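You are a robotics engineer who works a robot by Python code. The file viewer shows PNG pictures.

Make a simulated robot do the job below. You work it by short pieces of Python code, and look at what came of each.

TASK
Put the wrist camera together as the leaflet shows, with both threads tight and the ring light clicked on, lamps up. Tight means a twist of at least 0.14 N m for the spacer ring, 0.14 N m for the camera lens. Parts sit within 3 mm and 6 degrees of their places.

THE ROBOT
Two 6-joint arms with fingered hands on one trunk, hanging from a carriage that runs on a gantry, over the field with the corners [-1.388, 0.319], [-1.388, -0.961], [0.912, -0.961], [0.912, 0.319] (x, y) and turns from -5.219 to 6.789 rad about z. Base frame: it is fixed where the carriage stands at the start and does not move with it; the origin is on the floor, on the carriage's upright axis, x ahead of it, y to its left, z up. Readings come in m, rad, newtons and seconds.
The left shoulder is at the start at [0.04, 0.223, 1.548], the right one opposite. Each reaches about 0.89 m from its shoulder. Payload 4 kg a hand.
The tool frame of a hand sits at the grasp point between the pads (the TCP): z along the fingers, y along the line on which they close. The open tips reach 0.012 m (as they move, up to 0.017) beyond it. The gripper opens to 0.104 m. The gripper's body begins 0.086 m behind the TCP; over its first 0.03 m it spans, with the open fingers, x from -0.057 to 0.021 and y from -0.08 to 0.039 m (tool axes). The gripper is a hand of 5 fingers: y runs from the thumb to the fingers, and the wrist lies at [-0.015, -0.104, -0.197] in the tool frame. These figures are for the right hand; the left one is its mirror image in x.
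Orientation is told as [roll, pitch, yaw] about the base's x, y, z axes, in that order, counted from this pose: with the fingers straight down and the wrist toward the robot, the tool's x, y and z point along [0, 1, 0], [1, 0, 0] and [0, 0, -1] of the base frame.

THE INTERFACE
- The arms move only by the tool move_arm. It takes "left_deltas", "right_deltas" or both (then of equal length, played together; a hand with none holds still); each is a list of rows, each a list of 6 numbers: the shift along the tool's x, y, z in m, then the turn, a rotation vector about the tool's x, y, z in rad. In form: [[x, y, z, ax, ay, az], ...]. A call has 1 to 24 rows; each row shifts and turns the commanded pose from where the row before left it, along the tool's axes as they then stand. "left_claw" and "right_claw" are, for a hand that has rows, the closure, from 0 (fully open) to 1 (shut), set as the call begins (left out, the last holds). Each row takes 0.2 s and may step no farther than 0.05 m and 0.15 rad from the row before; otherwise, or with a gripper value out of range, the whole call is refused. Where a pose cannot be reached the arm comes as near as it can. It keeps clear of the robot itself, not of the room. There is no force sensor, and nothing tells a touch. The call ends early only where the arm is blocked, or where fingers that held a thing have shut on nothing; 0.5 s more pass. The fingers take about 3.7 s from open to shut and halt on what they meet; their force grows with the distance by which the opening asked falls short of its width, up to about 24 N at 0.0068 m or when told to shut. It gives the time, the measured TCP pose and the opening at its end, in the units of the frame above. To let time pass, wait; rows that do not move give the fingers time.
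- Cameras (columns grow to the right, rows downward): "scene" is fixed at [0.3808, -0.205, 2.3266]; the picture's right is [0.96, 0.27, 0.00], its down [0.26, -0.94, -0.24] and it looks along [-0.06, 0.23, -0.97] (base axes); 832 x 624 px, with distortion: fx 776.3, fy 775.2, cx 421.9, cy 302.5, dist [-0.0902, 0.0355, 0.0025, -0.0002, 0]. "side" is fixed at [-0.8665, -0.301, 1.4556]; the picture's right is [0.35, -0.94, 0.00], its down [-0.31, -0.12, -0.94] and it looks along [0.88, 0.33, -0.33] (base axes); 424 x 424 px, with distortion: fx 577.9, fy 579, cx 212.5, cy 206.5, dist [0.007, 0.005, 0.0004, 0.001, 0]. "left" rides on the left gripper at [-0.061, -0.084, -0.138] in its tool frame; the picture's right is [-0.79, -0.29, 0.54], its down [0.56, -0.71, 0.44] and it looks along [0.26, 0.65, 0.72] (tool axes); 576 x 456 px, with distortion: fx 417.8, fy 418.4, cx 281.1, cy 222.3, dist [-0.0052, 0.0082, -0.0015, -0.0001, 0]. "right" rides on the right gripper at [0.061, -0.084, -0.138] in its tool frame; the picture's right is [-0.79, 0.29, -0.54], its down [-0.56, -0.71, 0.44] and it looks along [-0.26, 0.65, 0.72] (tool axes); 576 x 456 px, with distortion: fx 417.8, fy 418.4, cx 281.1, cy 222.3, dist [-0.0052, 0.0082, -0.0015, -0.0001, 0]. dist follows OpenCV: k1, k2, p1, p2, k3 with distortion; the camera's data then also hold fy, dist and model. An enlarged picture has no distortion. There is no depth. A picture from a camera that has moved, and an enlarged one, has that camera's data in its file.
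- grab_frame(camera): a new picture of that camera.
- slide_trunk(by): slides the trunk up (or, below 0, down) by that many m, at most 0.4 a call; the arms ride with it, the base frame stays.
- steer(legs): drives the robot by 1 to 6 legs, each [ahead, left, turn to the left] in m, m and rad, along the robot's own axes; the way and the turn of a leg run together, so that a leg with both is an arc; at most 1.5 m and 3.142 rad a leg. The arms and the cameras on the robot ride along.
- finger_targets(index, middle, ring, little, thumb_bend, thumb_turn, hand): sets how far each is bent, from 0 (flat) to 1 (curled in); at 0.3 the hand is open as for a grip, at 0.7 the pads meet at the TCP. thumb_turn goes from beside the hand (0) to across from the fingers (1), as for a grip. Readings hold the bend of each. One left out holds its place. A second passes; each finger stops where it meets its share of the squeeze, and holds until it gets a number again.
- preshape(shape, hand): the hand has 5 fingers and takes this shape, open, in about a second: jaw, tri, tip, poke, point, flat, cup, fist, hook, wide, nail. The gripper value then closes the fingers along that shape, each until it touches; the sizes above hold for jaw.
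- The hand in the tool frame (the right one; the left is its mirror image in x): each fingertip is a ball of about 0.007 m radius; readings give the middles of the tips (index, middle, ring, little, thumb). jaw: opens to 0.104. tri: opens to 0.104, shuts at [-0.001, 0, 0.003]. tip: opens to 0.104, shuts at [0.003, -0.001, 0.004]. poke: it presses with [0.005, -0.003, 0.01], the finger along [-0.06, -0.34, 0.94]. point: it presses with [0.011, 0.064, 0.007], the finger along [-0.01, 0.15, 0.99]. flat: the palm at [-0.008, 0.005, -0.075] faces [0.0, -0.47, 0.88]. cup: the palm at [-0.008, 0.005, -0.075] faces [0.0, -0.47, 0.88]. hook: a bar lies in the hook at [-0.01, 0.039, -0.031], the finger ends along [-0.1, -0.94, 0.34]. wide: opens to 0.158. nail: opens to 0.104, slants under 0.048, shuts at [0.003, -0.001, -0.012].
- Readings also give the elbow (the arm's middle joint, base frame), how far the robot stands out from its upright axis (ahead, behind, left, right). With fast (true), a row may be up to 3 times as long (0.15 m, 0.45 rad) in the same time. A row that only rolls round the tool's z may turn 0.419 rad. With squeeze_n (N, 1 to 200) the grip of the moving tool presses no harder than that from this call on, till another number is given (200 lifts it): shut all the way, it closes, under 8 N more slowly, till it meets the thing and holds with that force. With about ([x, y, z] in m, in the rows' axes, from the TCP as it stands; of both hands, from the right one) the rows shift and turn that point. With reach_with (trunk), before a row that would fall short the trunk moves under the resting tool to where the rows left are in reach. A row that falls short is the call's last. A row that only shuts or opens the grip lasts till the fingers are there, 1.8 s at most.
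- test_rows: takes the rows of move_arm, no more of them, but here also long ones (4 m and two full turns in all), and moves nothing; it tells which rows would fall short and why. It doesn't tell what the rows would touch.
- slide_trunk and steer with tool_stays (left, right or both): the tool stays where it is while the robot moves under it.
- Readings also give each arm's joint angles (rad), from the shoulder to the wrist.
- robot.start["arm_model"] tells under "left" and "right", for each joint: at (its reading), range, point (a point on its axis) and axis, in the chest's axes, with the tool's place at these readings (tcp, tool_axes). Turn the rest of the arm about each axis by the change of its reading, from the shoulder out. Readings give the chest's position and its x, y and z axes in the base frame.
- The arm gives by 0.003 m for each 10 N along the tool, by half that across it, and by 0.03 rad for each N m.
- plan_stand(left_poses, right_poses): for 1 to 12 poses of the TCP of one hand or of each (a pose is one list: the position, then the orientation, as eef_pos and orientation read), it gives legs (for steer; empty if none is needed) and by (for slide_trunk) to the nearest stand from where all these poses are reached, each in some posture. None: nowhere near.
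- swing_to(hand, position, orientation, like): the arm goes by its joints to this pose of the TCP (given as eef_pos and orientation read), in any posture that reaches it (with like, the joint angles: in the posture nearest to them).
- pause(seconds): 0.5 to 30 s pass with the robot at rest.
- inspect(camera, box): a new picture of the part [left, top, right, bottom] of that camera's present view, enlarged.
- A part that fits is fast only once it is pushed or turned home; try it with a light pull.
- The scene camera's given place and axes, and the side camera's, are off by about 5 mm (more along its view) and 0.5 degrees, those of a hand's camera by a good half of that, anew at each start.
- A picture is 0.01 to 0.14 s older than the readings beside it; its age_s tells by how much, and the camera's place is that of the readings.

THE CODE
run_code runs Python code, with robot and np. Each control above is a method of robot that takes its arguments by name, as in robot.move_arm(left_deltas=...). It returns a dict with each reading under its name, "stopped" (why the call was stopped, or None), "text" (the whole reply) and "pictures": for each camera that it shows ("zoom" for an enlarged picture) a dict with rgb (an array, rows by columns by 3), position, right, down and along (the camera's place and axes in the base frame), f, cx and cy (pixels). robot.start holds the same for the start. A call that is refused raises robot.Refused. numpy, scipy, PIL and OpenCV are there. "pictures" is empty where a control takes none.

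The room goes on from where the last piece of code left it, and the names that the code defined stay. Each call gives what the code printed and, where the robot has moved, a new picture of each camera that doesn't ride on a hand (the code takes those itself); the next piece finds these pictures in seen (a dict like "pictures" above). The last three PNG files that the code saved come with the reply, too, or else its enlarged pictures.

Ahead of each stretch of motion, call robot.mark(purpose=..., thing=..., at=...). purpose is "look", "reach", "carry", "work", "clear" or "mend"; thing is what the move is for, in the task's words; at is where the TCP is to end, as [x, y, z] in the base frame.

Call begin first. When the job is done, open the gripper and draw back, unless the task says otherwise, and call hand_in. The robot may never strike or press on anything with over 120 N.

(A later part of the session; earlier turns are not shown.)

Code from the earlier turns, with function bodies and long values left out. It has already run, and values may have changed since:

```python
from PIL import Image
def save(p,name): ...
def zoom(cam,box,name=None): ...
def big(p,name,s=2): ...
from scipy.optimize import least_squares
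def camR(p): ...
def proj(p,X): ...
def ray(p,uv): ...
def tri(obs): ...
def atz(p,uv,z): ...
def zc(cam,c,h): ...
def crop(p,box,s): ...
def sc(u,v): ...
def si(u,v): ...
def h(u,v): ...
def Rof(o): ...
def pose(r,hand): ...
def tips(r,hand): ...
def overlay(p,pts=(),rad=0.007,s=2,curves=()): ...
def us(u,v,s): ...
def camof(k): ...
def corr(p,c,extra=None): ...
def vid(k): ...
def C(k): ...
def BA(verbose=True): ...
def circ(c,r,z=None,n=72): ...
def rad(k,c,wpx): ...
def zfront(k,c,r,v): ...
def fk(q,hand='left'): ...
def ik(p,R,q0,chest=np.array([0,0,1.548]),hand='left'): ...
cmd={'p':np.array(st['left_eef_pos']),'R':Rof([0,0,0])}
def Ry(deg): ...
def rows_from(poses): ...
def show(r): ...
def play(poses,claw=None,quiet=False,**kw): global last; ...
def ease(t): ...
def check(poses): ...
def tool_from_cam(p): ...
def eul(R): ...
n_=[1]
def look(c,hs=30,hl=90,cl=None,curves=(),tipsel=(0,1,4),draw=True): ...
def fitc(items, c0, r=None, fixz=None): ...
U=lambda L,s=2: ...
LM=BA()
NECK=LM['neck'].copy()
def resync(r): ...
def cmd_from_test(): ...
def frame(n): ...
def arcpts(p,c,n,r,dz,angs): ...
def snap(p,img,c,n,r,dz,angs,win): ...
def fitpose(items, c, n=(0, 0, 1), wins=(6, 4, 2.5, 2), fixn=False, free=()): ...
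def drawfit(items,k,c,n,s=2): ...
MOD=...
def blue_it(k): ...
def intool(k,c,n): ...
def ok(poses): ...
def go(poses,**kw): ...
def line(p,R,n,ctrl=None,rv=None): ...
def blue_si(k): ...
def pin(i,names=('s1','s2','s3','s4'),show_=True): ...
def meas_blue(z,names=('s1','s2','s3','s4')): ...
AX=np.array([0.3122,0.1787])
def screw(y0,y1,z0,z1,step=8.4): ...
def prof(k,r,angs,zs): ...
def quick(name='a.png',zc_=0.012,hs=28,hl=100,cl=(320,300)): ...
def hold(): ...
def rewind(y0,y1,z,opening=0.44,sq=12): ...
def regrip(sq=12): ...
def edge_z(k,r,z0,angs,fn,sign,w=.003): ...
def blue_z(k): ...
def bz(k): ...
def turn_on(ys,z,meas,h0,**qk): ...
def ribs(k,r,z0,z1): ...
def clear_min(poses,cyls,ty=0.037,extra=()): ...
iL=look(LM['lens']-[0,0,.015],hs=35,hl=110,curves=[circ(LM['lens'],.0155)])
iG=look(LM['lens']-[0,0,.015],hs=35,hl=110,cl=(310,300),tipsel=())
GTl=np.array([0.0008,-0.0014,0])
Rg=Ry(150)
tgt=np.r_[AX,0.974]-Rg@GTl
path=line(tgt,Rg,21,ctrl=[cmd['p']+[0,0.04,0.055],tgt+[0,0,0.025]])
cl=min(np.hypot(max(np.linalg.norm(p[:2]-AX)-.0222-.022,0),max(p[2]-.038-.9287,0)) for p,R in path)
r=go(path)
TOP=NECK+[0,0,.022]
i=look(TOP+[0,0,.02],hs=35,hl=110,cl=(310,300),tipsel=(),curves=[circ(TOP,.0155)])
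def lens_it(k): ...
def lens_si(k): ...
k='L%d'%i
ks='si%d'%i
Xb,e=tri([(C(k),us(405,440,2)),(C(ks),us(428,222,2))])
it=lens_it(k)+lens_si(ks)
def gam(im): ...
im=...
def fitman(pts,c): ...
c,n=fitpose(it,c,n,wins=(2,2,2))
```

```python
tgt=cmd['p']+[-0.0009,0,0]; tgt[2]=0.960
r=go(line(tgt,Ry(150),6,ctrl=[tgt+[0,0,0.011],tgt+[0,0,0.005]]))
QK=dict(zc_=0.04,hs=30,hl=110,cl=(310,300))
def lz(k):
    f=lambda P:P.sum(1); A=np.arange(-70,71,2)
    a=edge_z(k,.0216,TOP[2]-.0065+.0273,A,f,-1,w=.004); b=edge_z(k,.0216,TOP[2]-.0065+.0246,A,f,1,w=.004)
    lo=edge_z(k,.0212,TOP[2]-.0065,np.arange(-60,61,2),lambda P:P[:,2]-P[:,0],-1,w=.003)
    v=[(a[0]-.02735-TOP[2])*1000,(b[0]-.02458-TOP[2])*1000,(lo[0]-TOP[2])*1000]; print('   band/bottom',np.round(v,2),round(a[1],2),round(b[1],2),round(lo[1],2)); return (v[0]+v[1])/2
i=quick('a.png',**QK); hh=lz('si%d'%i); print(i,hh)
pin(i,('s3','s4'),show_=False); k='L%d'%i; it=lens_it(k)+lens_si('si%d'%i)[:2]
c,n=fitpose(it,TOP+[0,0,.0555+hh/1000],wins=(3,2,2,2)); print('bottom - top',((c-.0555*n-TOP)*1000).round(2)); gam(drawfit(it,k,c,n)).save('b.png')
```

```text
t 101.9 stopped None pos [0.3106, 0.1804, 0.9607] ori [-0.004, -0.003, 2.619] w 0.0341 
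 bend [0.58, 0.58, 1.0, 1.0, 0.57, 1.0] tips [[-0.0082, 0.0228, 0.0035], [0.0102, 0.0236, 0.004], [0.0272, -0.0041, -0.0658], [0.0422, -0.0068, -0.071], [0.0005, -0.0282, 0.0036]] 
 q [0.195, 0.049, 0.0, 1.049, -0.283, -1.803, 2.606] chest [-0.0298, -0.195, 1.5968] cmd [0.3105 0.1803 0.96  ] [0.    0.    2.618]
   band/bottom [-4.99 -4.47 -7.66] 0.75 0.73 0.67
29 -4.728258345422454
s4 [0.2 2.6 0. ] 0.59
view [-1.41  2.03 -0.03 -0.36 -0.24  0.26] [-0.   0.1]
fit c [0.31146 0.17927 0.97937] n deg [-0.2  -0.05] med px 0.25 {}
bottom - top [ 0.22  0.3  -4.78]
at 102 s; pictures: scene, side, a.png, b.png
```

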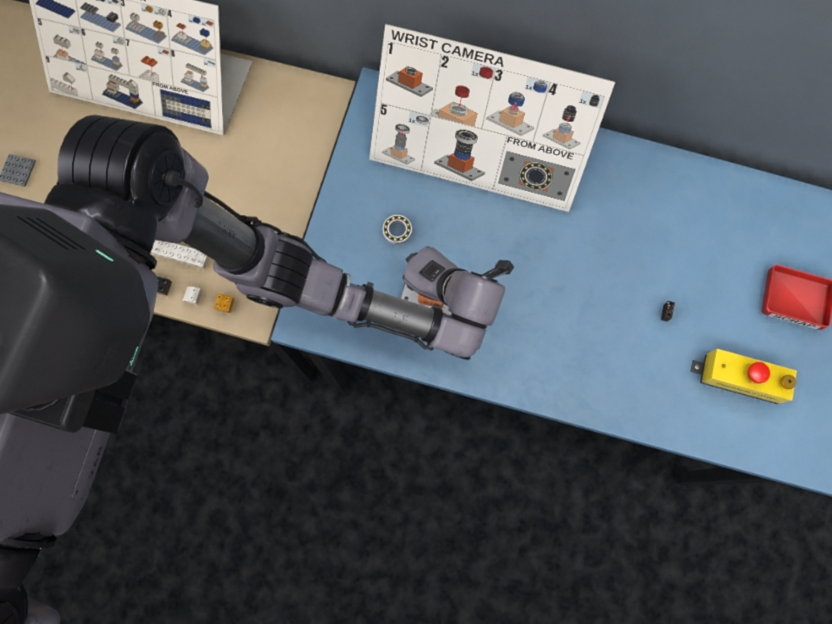

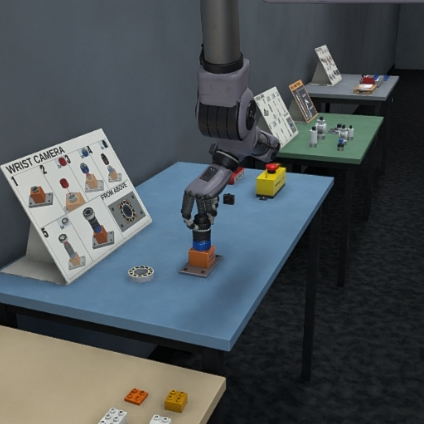

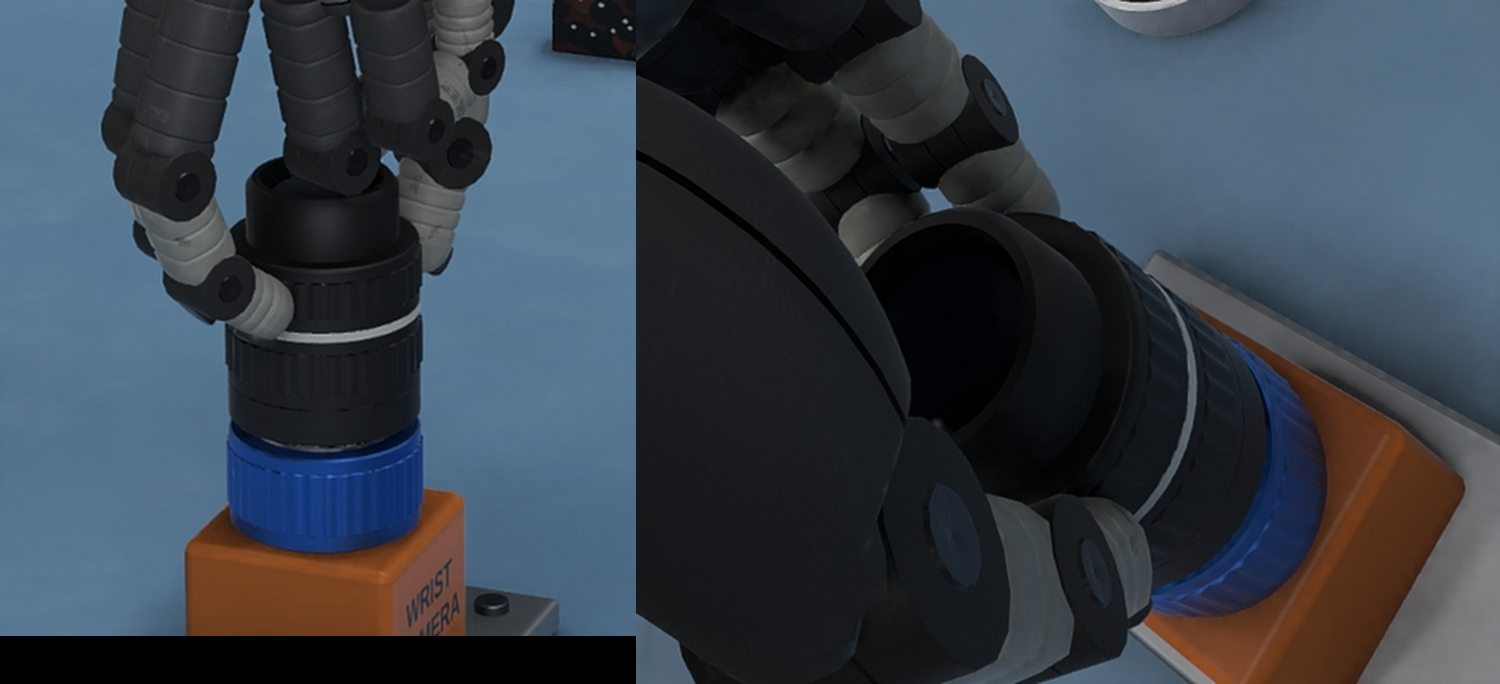

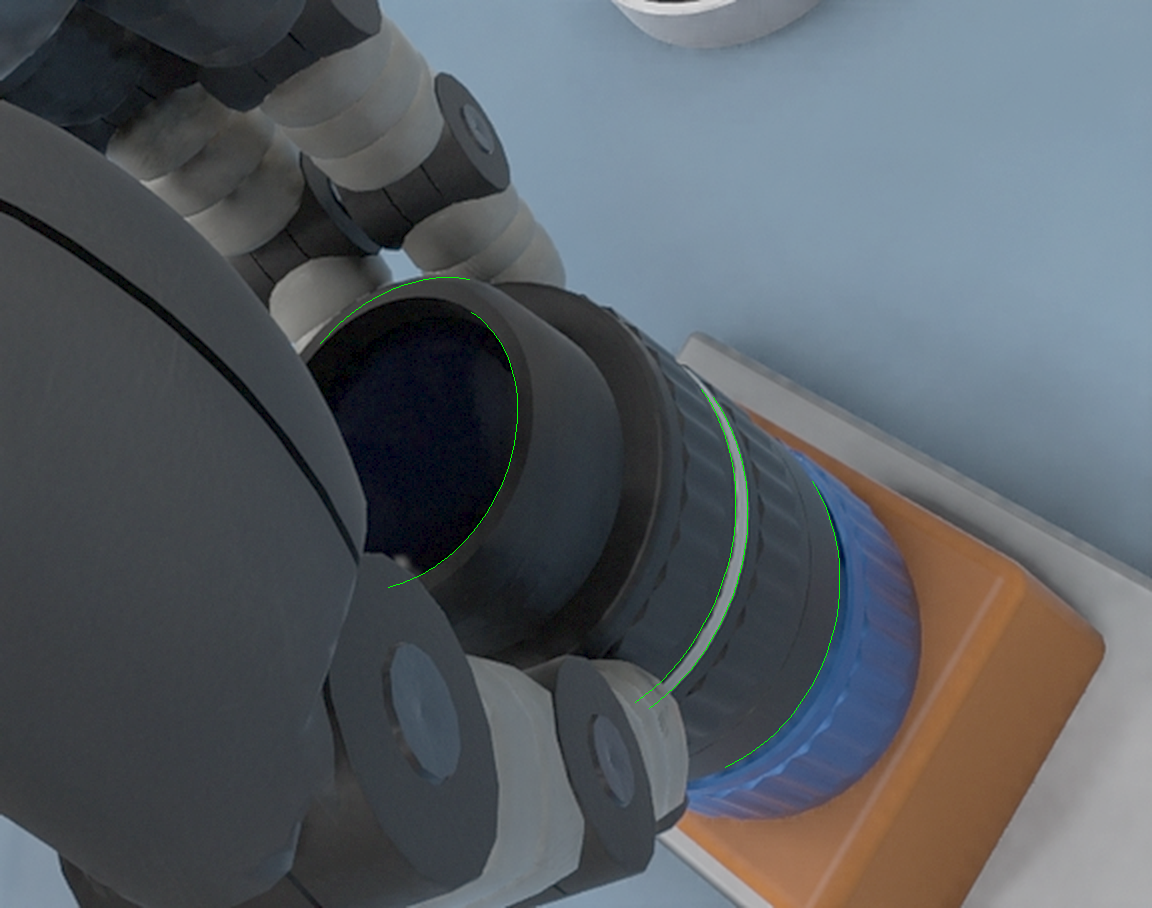

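```python
robot.mark(purpose='work',thing='camera lens',at=[0.312,0.179,0.957])
AX=np.array([0.3117,0.1788]); GT=np.array([0.0007,-0.0018,0])
assert ok(screw(150,-145,.96,.959,step=15))
free,zc0,hh=turn_on([150,-45,-145],0.9598,lz,hh,**QK)
```

```text
band/bottom [-5.59 -5.05 -7.7 ] 0.97 1.0 0.79
30 yaw -45 h -5.32 turned about 212 of 195 [0.3125, 0.1771, 0.9612] [0.007, 0.0, -0.792] -0.785 [[-0.0082, 0.0228, 0.0035], [0.0102, 0.0236, 0.004]] [0.0005, -0.0282, 0.0036]
   band/bottom [-5.85 -5.33 -7.75] 0.55 0.58 0.8
31 yaw -145 h -5.59 turned about 98 of 100 [0.3099, 0.1785, 0.9618] [0.007, -0.002, -2.534] -2.531 [[-0.0082, 0.0228, 0.0035], [0.0101, 0.0219, 0.0039]] [0.0005, -0.0282, 0.0036]
at 110 s; pictures: scene, side, a.png, b.png
```

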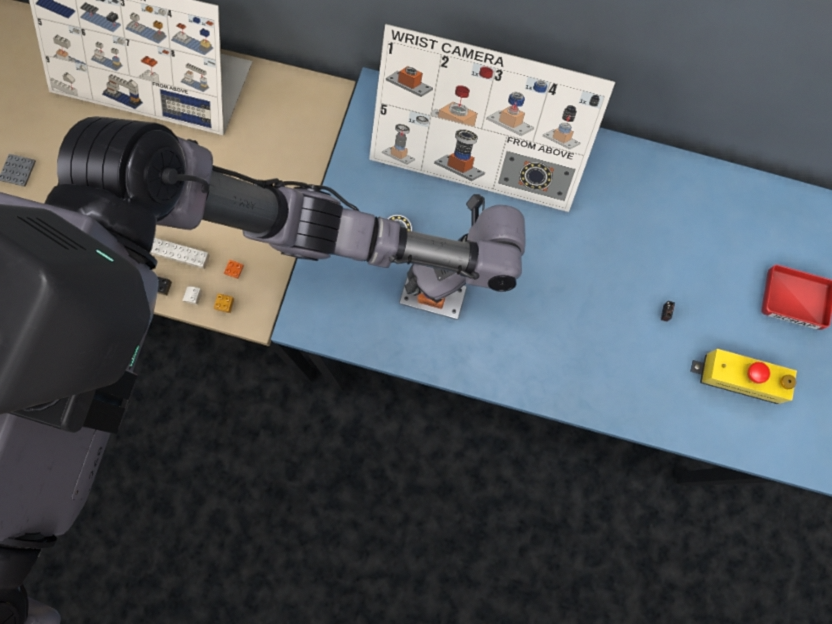

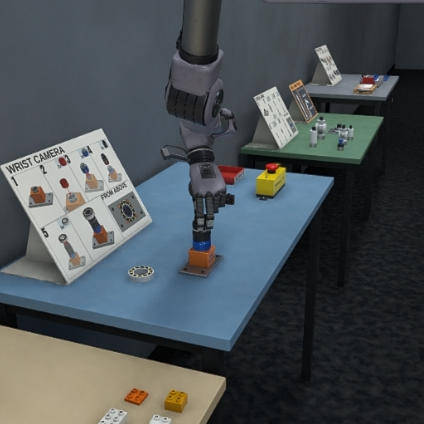

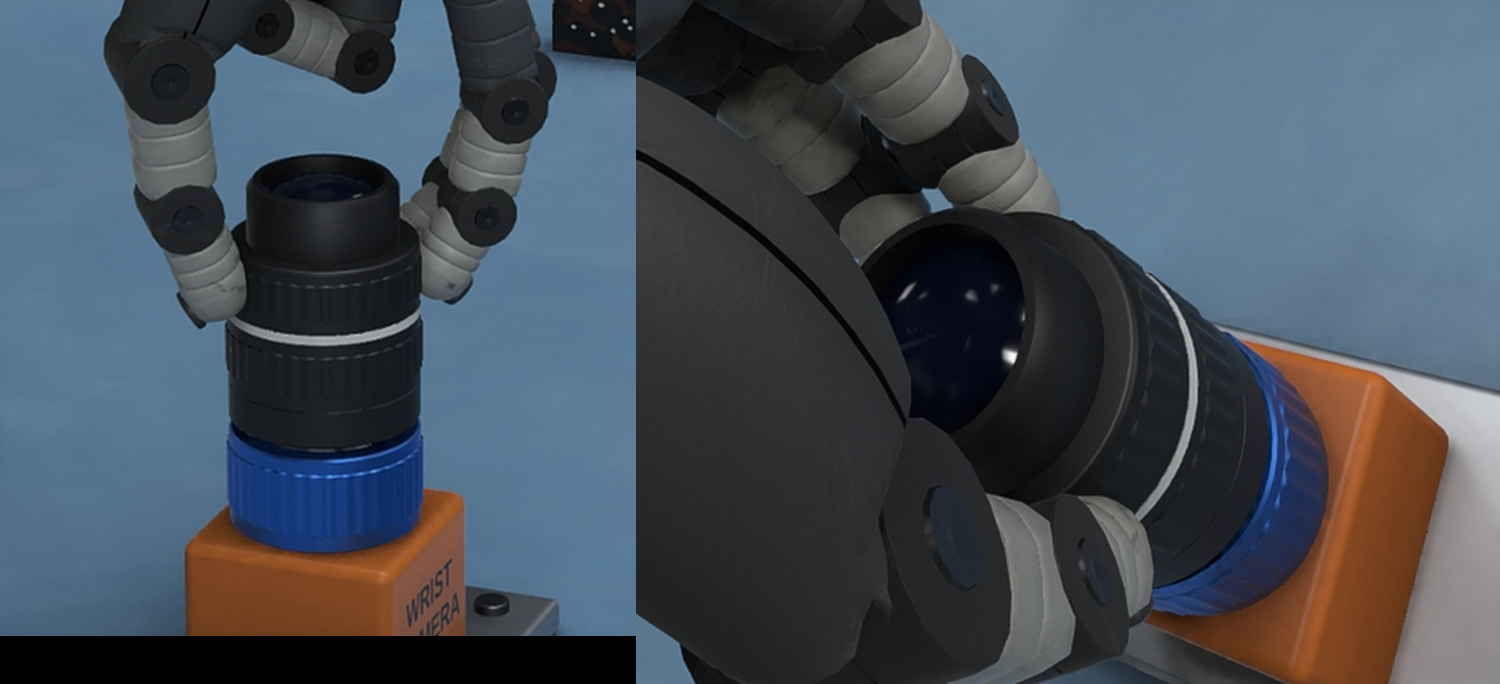

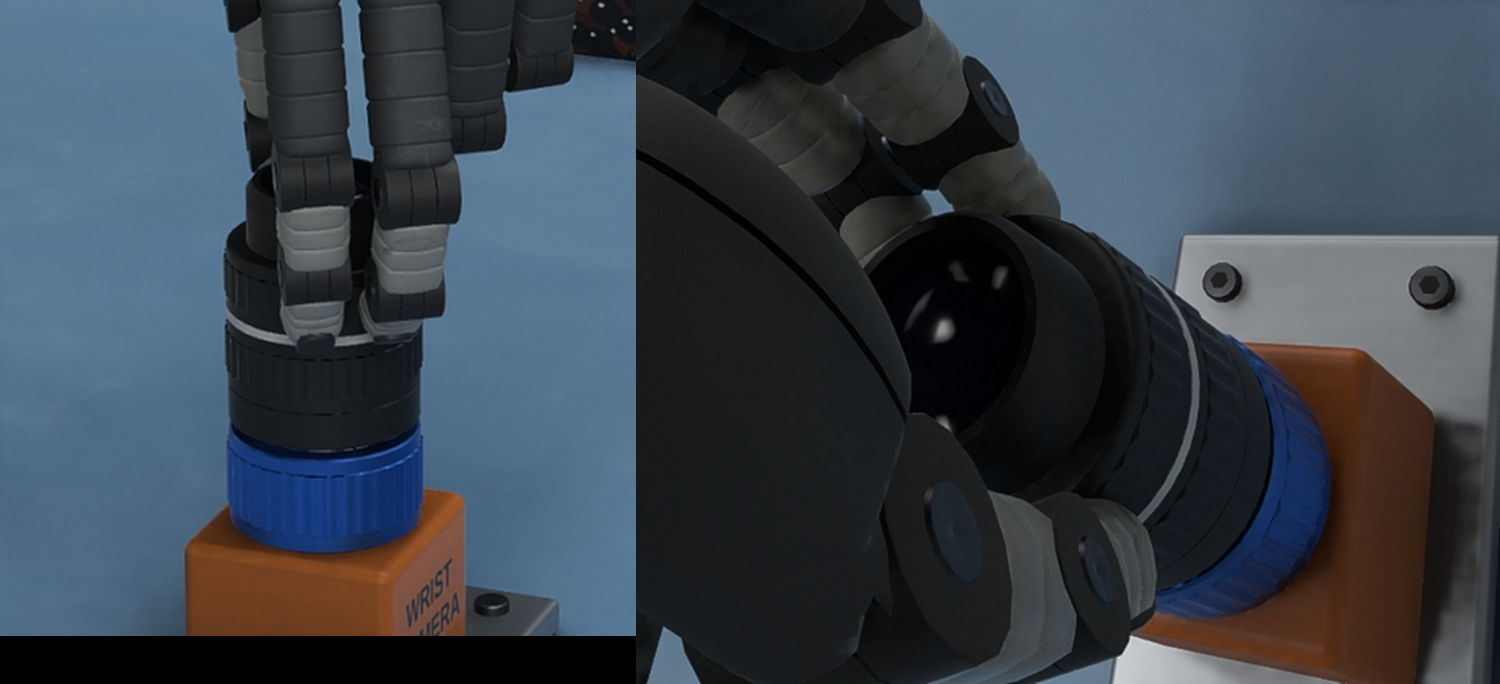

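```python
def rewind(y0,y1,z,opening=0.44):
    play(hold(),claw=opening,quiet=True); cmd_from_test()
    p=np.r_[AX,z]-Ry(y1)@GT
    ys=np.r_[y0+7.5,np.linspace(y0+7.5,y1-8,int(np.ceil((y1-y0-16)/15))+1)[1:],y1]
    go([(p,Ry(y)) for y in ys])
GT=np.array([0.0008,-0.0005,0])
for z in (0.9595,0.9587):
    rewind(-145,150,z); regrip()
    free,zc0,hh=turn_on([150,-45,-145],z,lz,hh,**QK)
    if not free: break
```

```text
cmd fix [-0.78  0.63  0.85  0.14 -0.2   0.32] rms 0.00025
t 116.2 stopped None pos [0.3108, 0.1794, 0.9607] ori [-0.005, 0.0, 2.623] w 0.0582 
 bend [0.48, 0.47, 0.95, 0.96, 0.48, 1.0] tips [[-0.0096, 0.0359, 0.0046], [0.0105, 0.0365, 0.0037], [0.0259, -0.0073, -0.0559], [0.0418, -0.0102, -0.0618], [0.0, -0.0369, 0.0032]] 
 q [0.201, 0.047, 0.0, 1.037, -0.283, -1.796, 2.613] chest [-0.0298, -0.1949, 1.5967] cmd [0.3117 0.1797 0.9595] [0.    0.    2.618]
t 117.9 stopped None pos [0.3105, 0.1795, 0.9602] ori [-0.001, -0.003, 2.617] w 0.0356 
 bend [0.57, 0.58, 0.99, 0.99, 0.56, 1.0] tips [[-0.0072, 0.0243, 0.0048], [0.01, 0.0226, 0.004], [0.0263, -0.0071, -0.061], [0.0418, -0.01, -0.0655], [0.0004, -0.0263, 0.003]] 
 q [0.202, 0.047, 0.0, 1.033, -0.283, -1.796, 2.609] chest [-0.0299, -0.1949, 1.5967] cmd [0.3117 0.1797 0.9595] [0.    0.    2.618]
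   band/bottom [-6.4  -5.88 -7.67] 0.93 1.0 0.82
32 yaw -45 h -6.14 turned about 198 of 195 [0.3125, 0.1791, 0.9603] [0.003, -0.004, -0.791] -0.785 [[-0.0072, 0.0243, 0.0048], [0.01, 0.0241, 0.0034]] [0.0004, -0.0263, 0.003]
   band/bottom [-6.57 -6.07 -7.7 ] 0.52 0.55 0.9
33 yaw -145 h -6.32 turned about 66 of 100 [0.3112, 0.179, 0.959] [0.006, 0.001, -2.536] -2.531 [[-0.0072, 0.0243, 0.0048], [0.0101, 0.0235, 0.004]] [-0.0009, -0.0287, 0.002]
cmd fix [ 0.25 -0.41  0.83 -0.19  0.02  0.02] rms 0.00028
t 132.2 stopped None pos [0.3099, 0.179, 0.9595] ori [-0.002, 0.0, 2.616] w 0.0576 
 bend [0.47, 0.48, 0.95, 0.96, 0.48, 1.0] tips [[-0.0087, 0.0359, 0.0038], [0.01, 0.0361, 0.0045], [0.0257, -0.007, -0.0557], [0.0417, -0.0097, -0.0613], [-0.0002, -0.0369, 0.0025]] 
 q [0.199, 0.047, 0.0, 1.038, -0.283, -1.794, 2.608] chest [-0.0297, -0.195, 1.5967] cmd [0.3117 0.1797 0.9587] [0.    0.    2.618]
t 133.9 stopped None pos [0.3097, 0.1793, 0.9596] ori [-0.002, 0.0, 2.616] w 0.0333 
 bend [0.57, 0.58, 0.98, 1.0, 0.56, 1.0] tips [[-0.0082, 0.0242, 0.0033], [0.0102, 0.0229, 0.0047], [0.025, -0.0072, -0.0607], [0.0421, -0.0105, -0.066], [-0.0006, -0.0283, 0.0022]] 
 q [0.199, 0.047, 0.0, 1.038, -0.283, -1.794, 2.608] chest [-0.0299, -0.1949, 1.5967] cmd [0.3117 0.1797 0.9587] [0.    0.    2.618]
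   band/bottom [-7.2  -6.67 -7.66] 0.94 1.0 1.0
34 yaw -45 h -6.94 turned about 222 of 195 [0.3133, 0.1779, 0.9583] [0.006, -0.003, -0.789] -0.785 [[-0.0077, 0.0239, 0.0038], [0.0102, 0.0229, 0.0047]] [0.0003, -0.0272, 0.0029]
   band/bottom [-7.46 -6.93 -7.7 ] 0.54 0.59 1.0
35 yaw -145 h -7.20 turned about 94 of 100 [0.3112, 0.1784, 0.958] [0.003, -0.004, -2.533] -2.531 [[-0.0077, 0.0239, 0.0038], [0.0096, 0.0219, 0.0043]] [-0.0006, -0.0281, 0.0034]
at 142 s; pictures: scene, side, a.png, b.png
```

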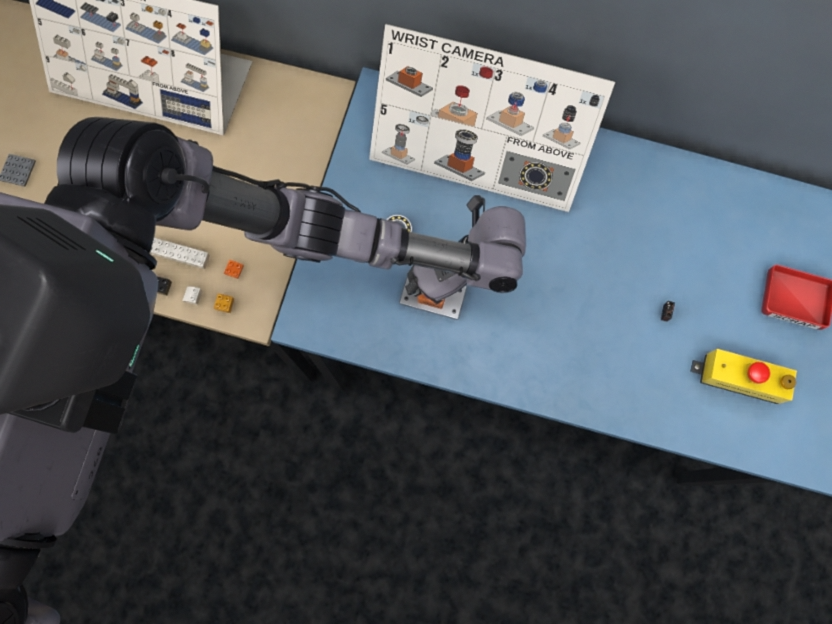

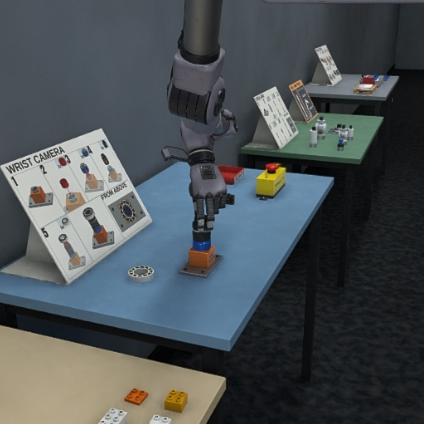

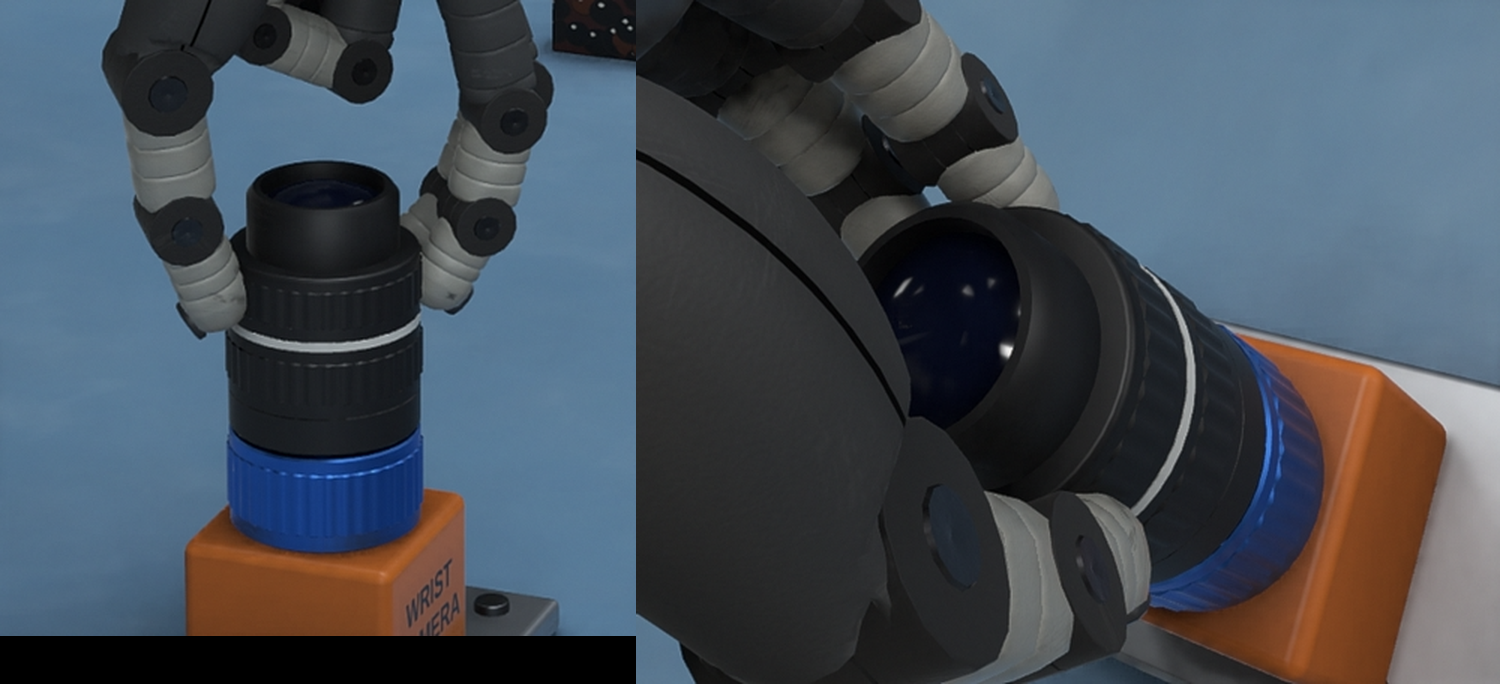

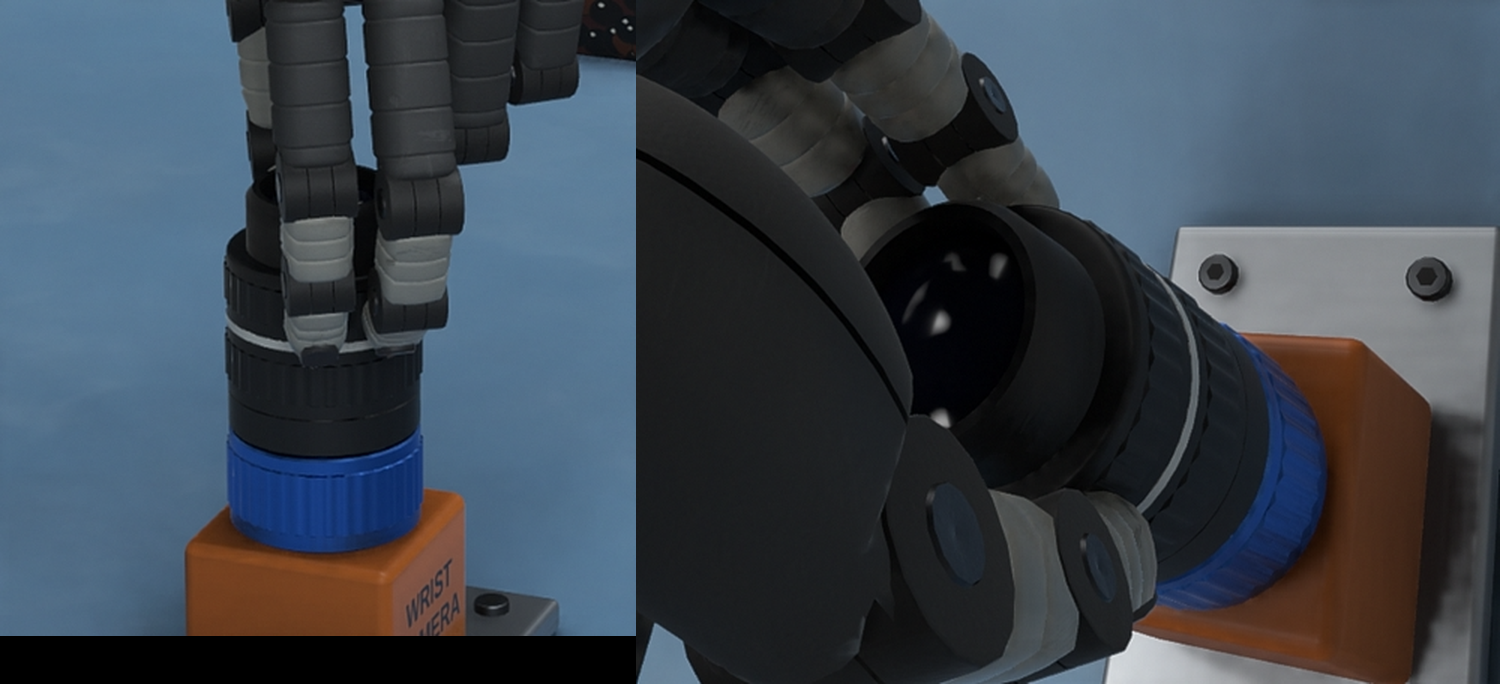

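```python
rewind(-145,150,0.9585); regrip(16)
free,zc0,hh=turn_on([150,-51],0.9585,lz,hh,**QK); iA=n_[0]
```

```text
cmd fix [ 0.15 -0.38  0.9   0.2  -0.02  0.19] rms 0.00027
t 148.2 stopped None pos [0.3107, 0.1799, 0.9586] ori [-0.001, -0.001, 2.615] w 0.0588 
 bend [0.47, 0.48, 0.95, 0.96, 0.48, 0.99] tips [[-0.0088, 0.0359, 0.0047], [0.0093, 0.0357, 0.004], [0.0261, -0.0068, -0.0562], [0.0429, -0.0102, -0.0619], [0.0005, -0.038, 0.0024]] 
 q [0.201, 0.049, 0.0, 1.033, -0.281, -1.792, 2.604] chest [-0.0298, -0.195, 1.5967] cmd [0.3117 0.1797 0.9585] [0.    0.    2.618]
t 149.9 stopped None pos [0.3129, 0.1796, 0.959] ori [-0.002, -0.001, 2.615] w 0.0335 
 bend [0.57, 0.57, 0.98, 0.99, 0.57, 1.0] tips [[-0.0079, 0.0234, 0.0041], [0.0099, 0.0235, 0.0043], [0.0268, -0.0061, -0.0597], [0.0423, -0.0102, -0.0657], [-0.0002, -0.027, 0.0035]] 
 q [0.202, 0.049, 0.0, 1.033, -0.281, -1.792, 2.606] chest [-0.0298, -0.1949, 1.5967] cmd [0.3117 0.1797 0.9585] [0.    0.    2.618]
   band/bottom [-8.   -7.49 -7.71] 0.94 1.0 1.0
36 yaw -51 h -7.74 turned about 197 of 201 [0.3124, 0.1772, 0.9591] [0.001, 0.001, -0.883] -0.89 [[-0.0079, 0.0234, 0.0041], [0.0102, 0.0218, 0.0029]] [-0.0023, -0.0266, 0.0027]
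at 155 s; pictures: scene, side, a.png
```

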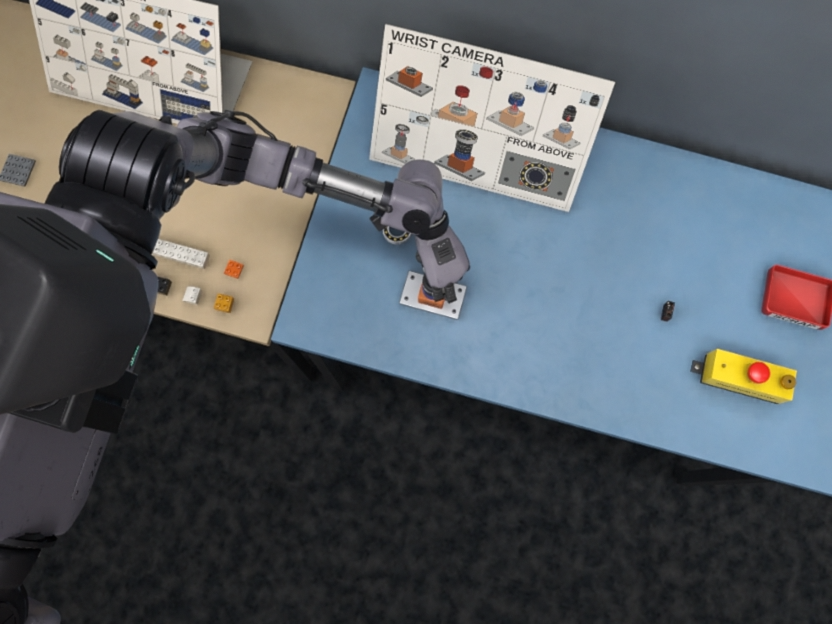

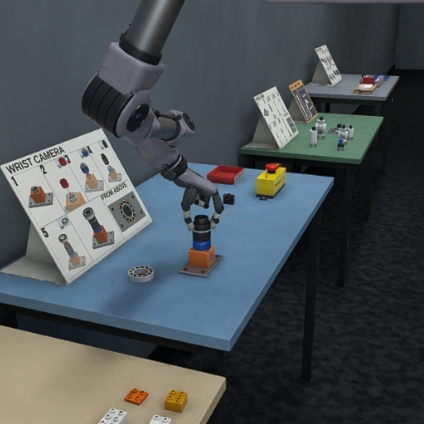

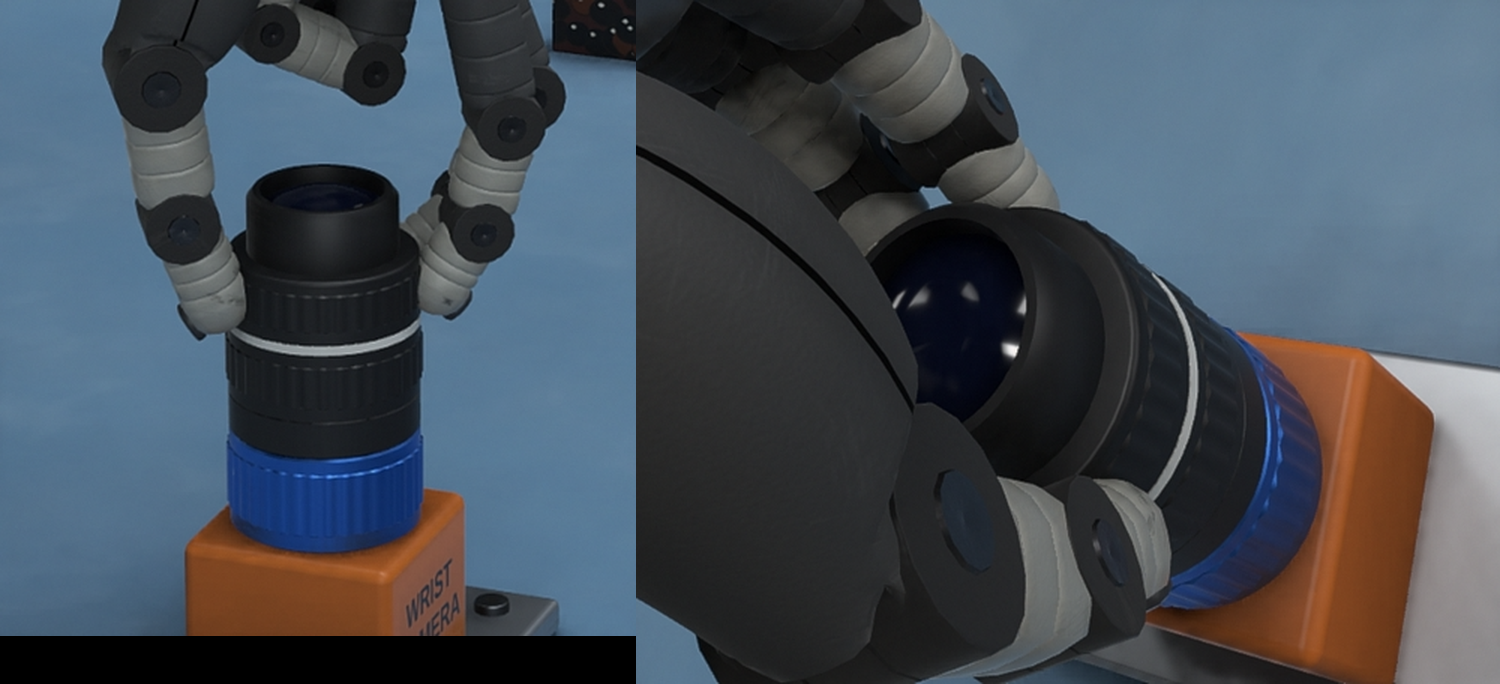

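```python
r=go(screw(-51,-66,zc0,zc0,step=3))
i=quick('a.png',**QK); print(i,lz('si%d'%i))
A=np.vstack([ribs('si%d'%j,.022,.910,.960)[::2] for j in (iA,i)]); Image.fromarray((255*(A/255)**.5).astype(np.uint8)).save('b.png')
```

```text
t 156.7 stopped None pos [0.311, 0.1771, 0.959] ori [0.0, -0.002, -1.141] w 0.0319 
 bend [0.58, 0.58, 1.0, 1.0, 0.57, 0.98] tips [[-0.0079, 0.0234, 0.0041], [0.0097, 0.0235, 0.0035], [0.0265, -0.0039, -0.0673], [0.0433, -0.007, -0.0702], [-0.0032, -0.0262, 0.0025]] 
 q [-0.12, 0.501, 0.0, 1.426, 1.18, -1.161, -1.44] chest [-0.0301, -0.195, 1.5967] cmd [0.3112 0.178  0.9579] [ 0.     0.    -1.152]
   band/bottom [-7.98 -7.45 -7.69] 0.96 1.0 1.0
37 -7.71408450703931
at 157 s; pictures: scene, side, a.png, b.png
```

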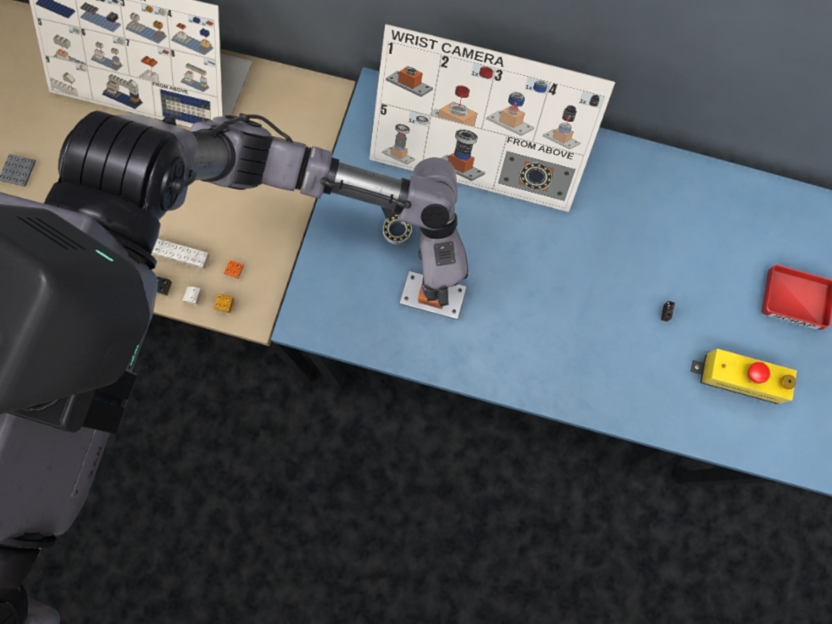

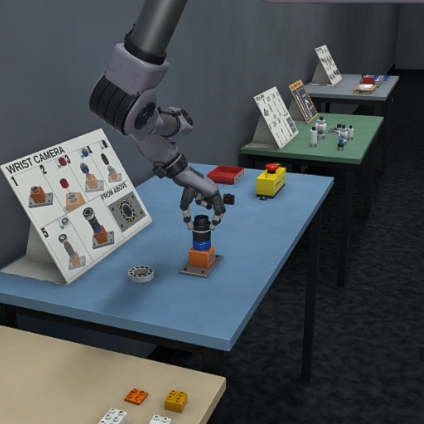

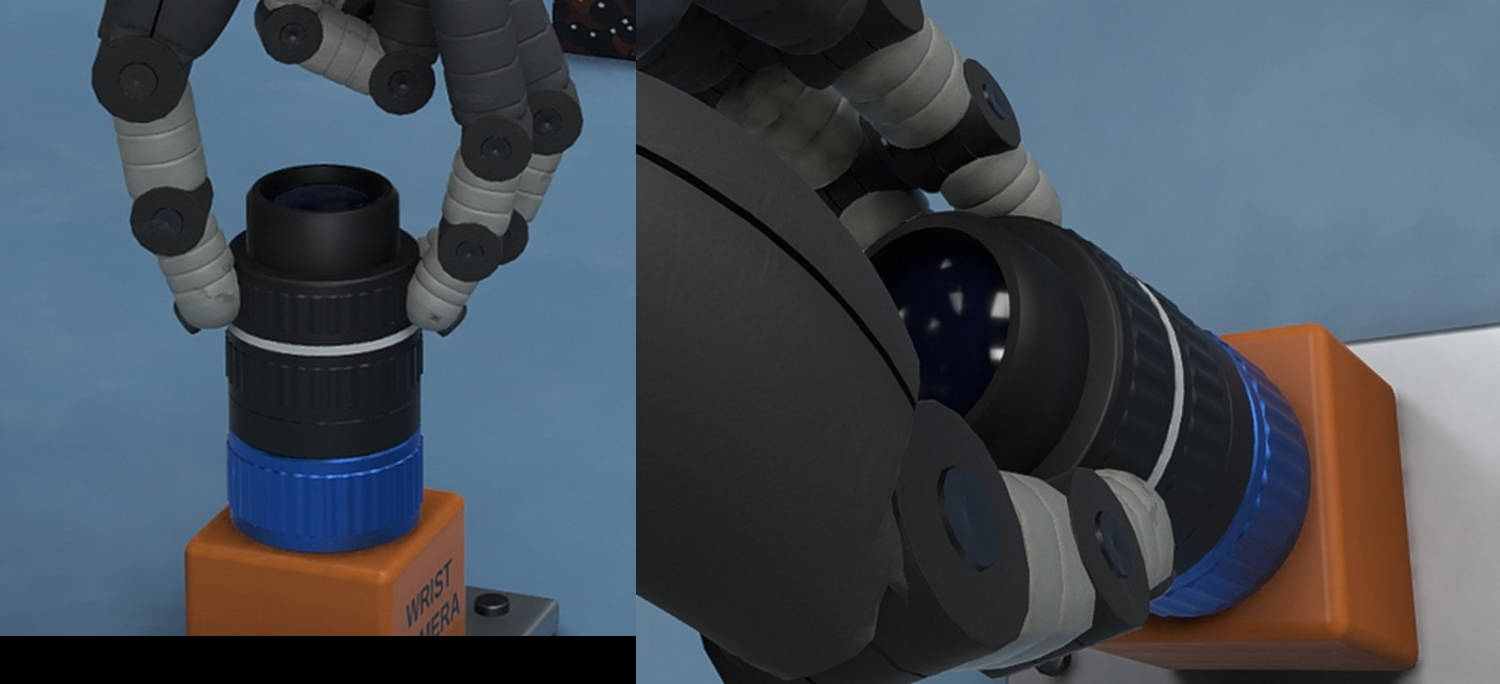

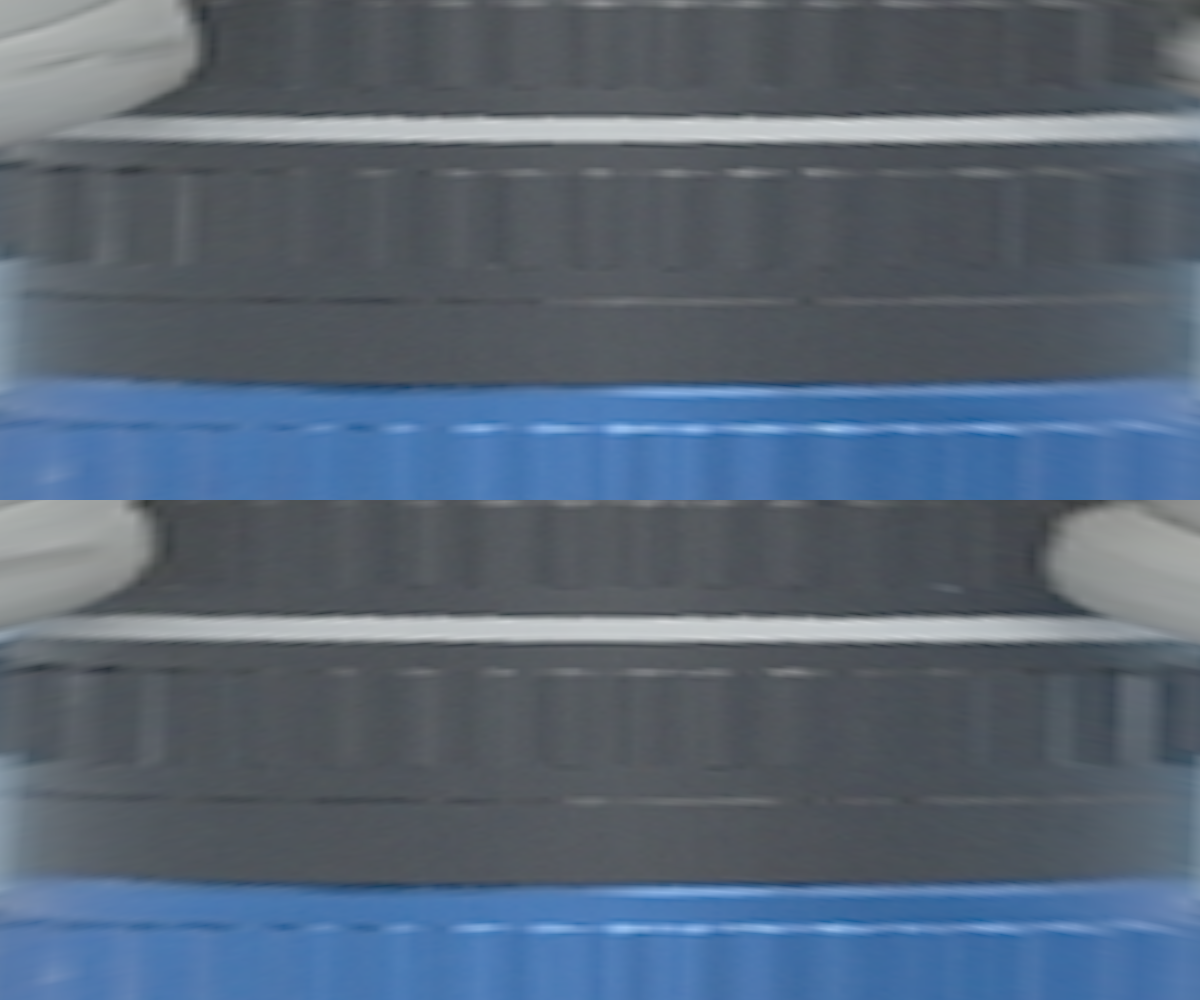

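```python
iA=i
r=go(screw(-66,-78,zc0,zc0,step=3),claw=1.0,squeeze_n=20)
i=quick('a.png',**QK); print(i,lz('si%d'%i))
A=np.vstack([ribs('si%d'%j,.022,.910,.960)[::2] for j in (iA,i)]); Image.fromarray((255*(A/255)**.5).astype(np.uint8)).save('b.png')
```

```text
t 158.1 stopped None pos [0.3066, 0.1759, 0.9573] ori [-0.008, -0.002, -1.35] w 0.0318 
 bend [0.6, 0.57, 1.0, 1.0, 0.57, 0.99] tips [[-0.0076, 0.0194, 0.0039], [0.01, 0.0244, 0.0038], [0.0265, -0.0039, -0.0673], [0.0433, -0.007, -0.0702], [-0.0035, -0.025, 0.003]] 
 q [-0.047, 0.485, 0.0, 1.353, 1.169, -1.318, -1.625] chest [-0.0309, -0.1944, 1.5976] cmd [0.311  0.1781 0.9579] [ 0.     0.    -1.361]
   band/bottom [-7.91 -7.39 -7.67] 0.79 0.86 1.0
38 -7.650158079622438
at 158 s; pictures: scene, side, a.png, b.png
```

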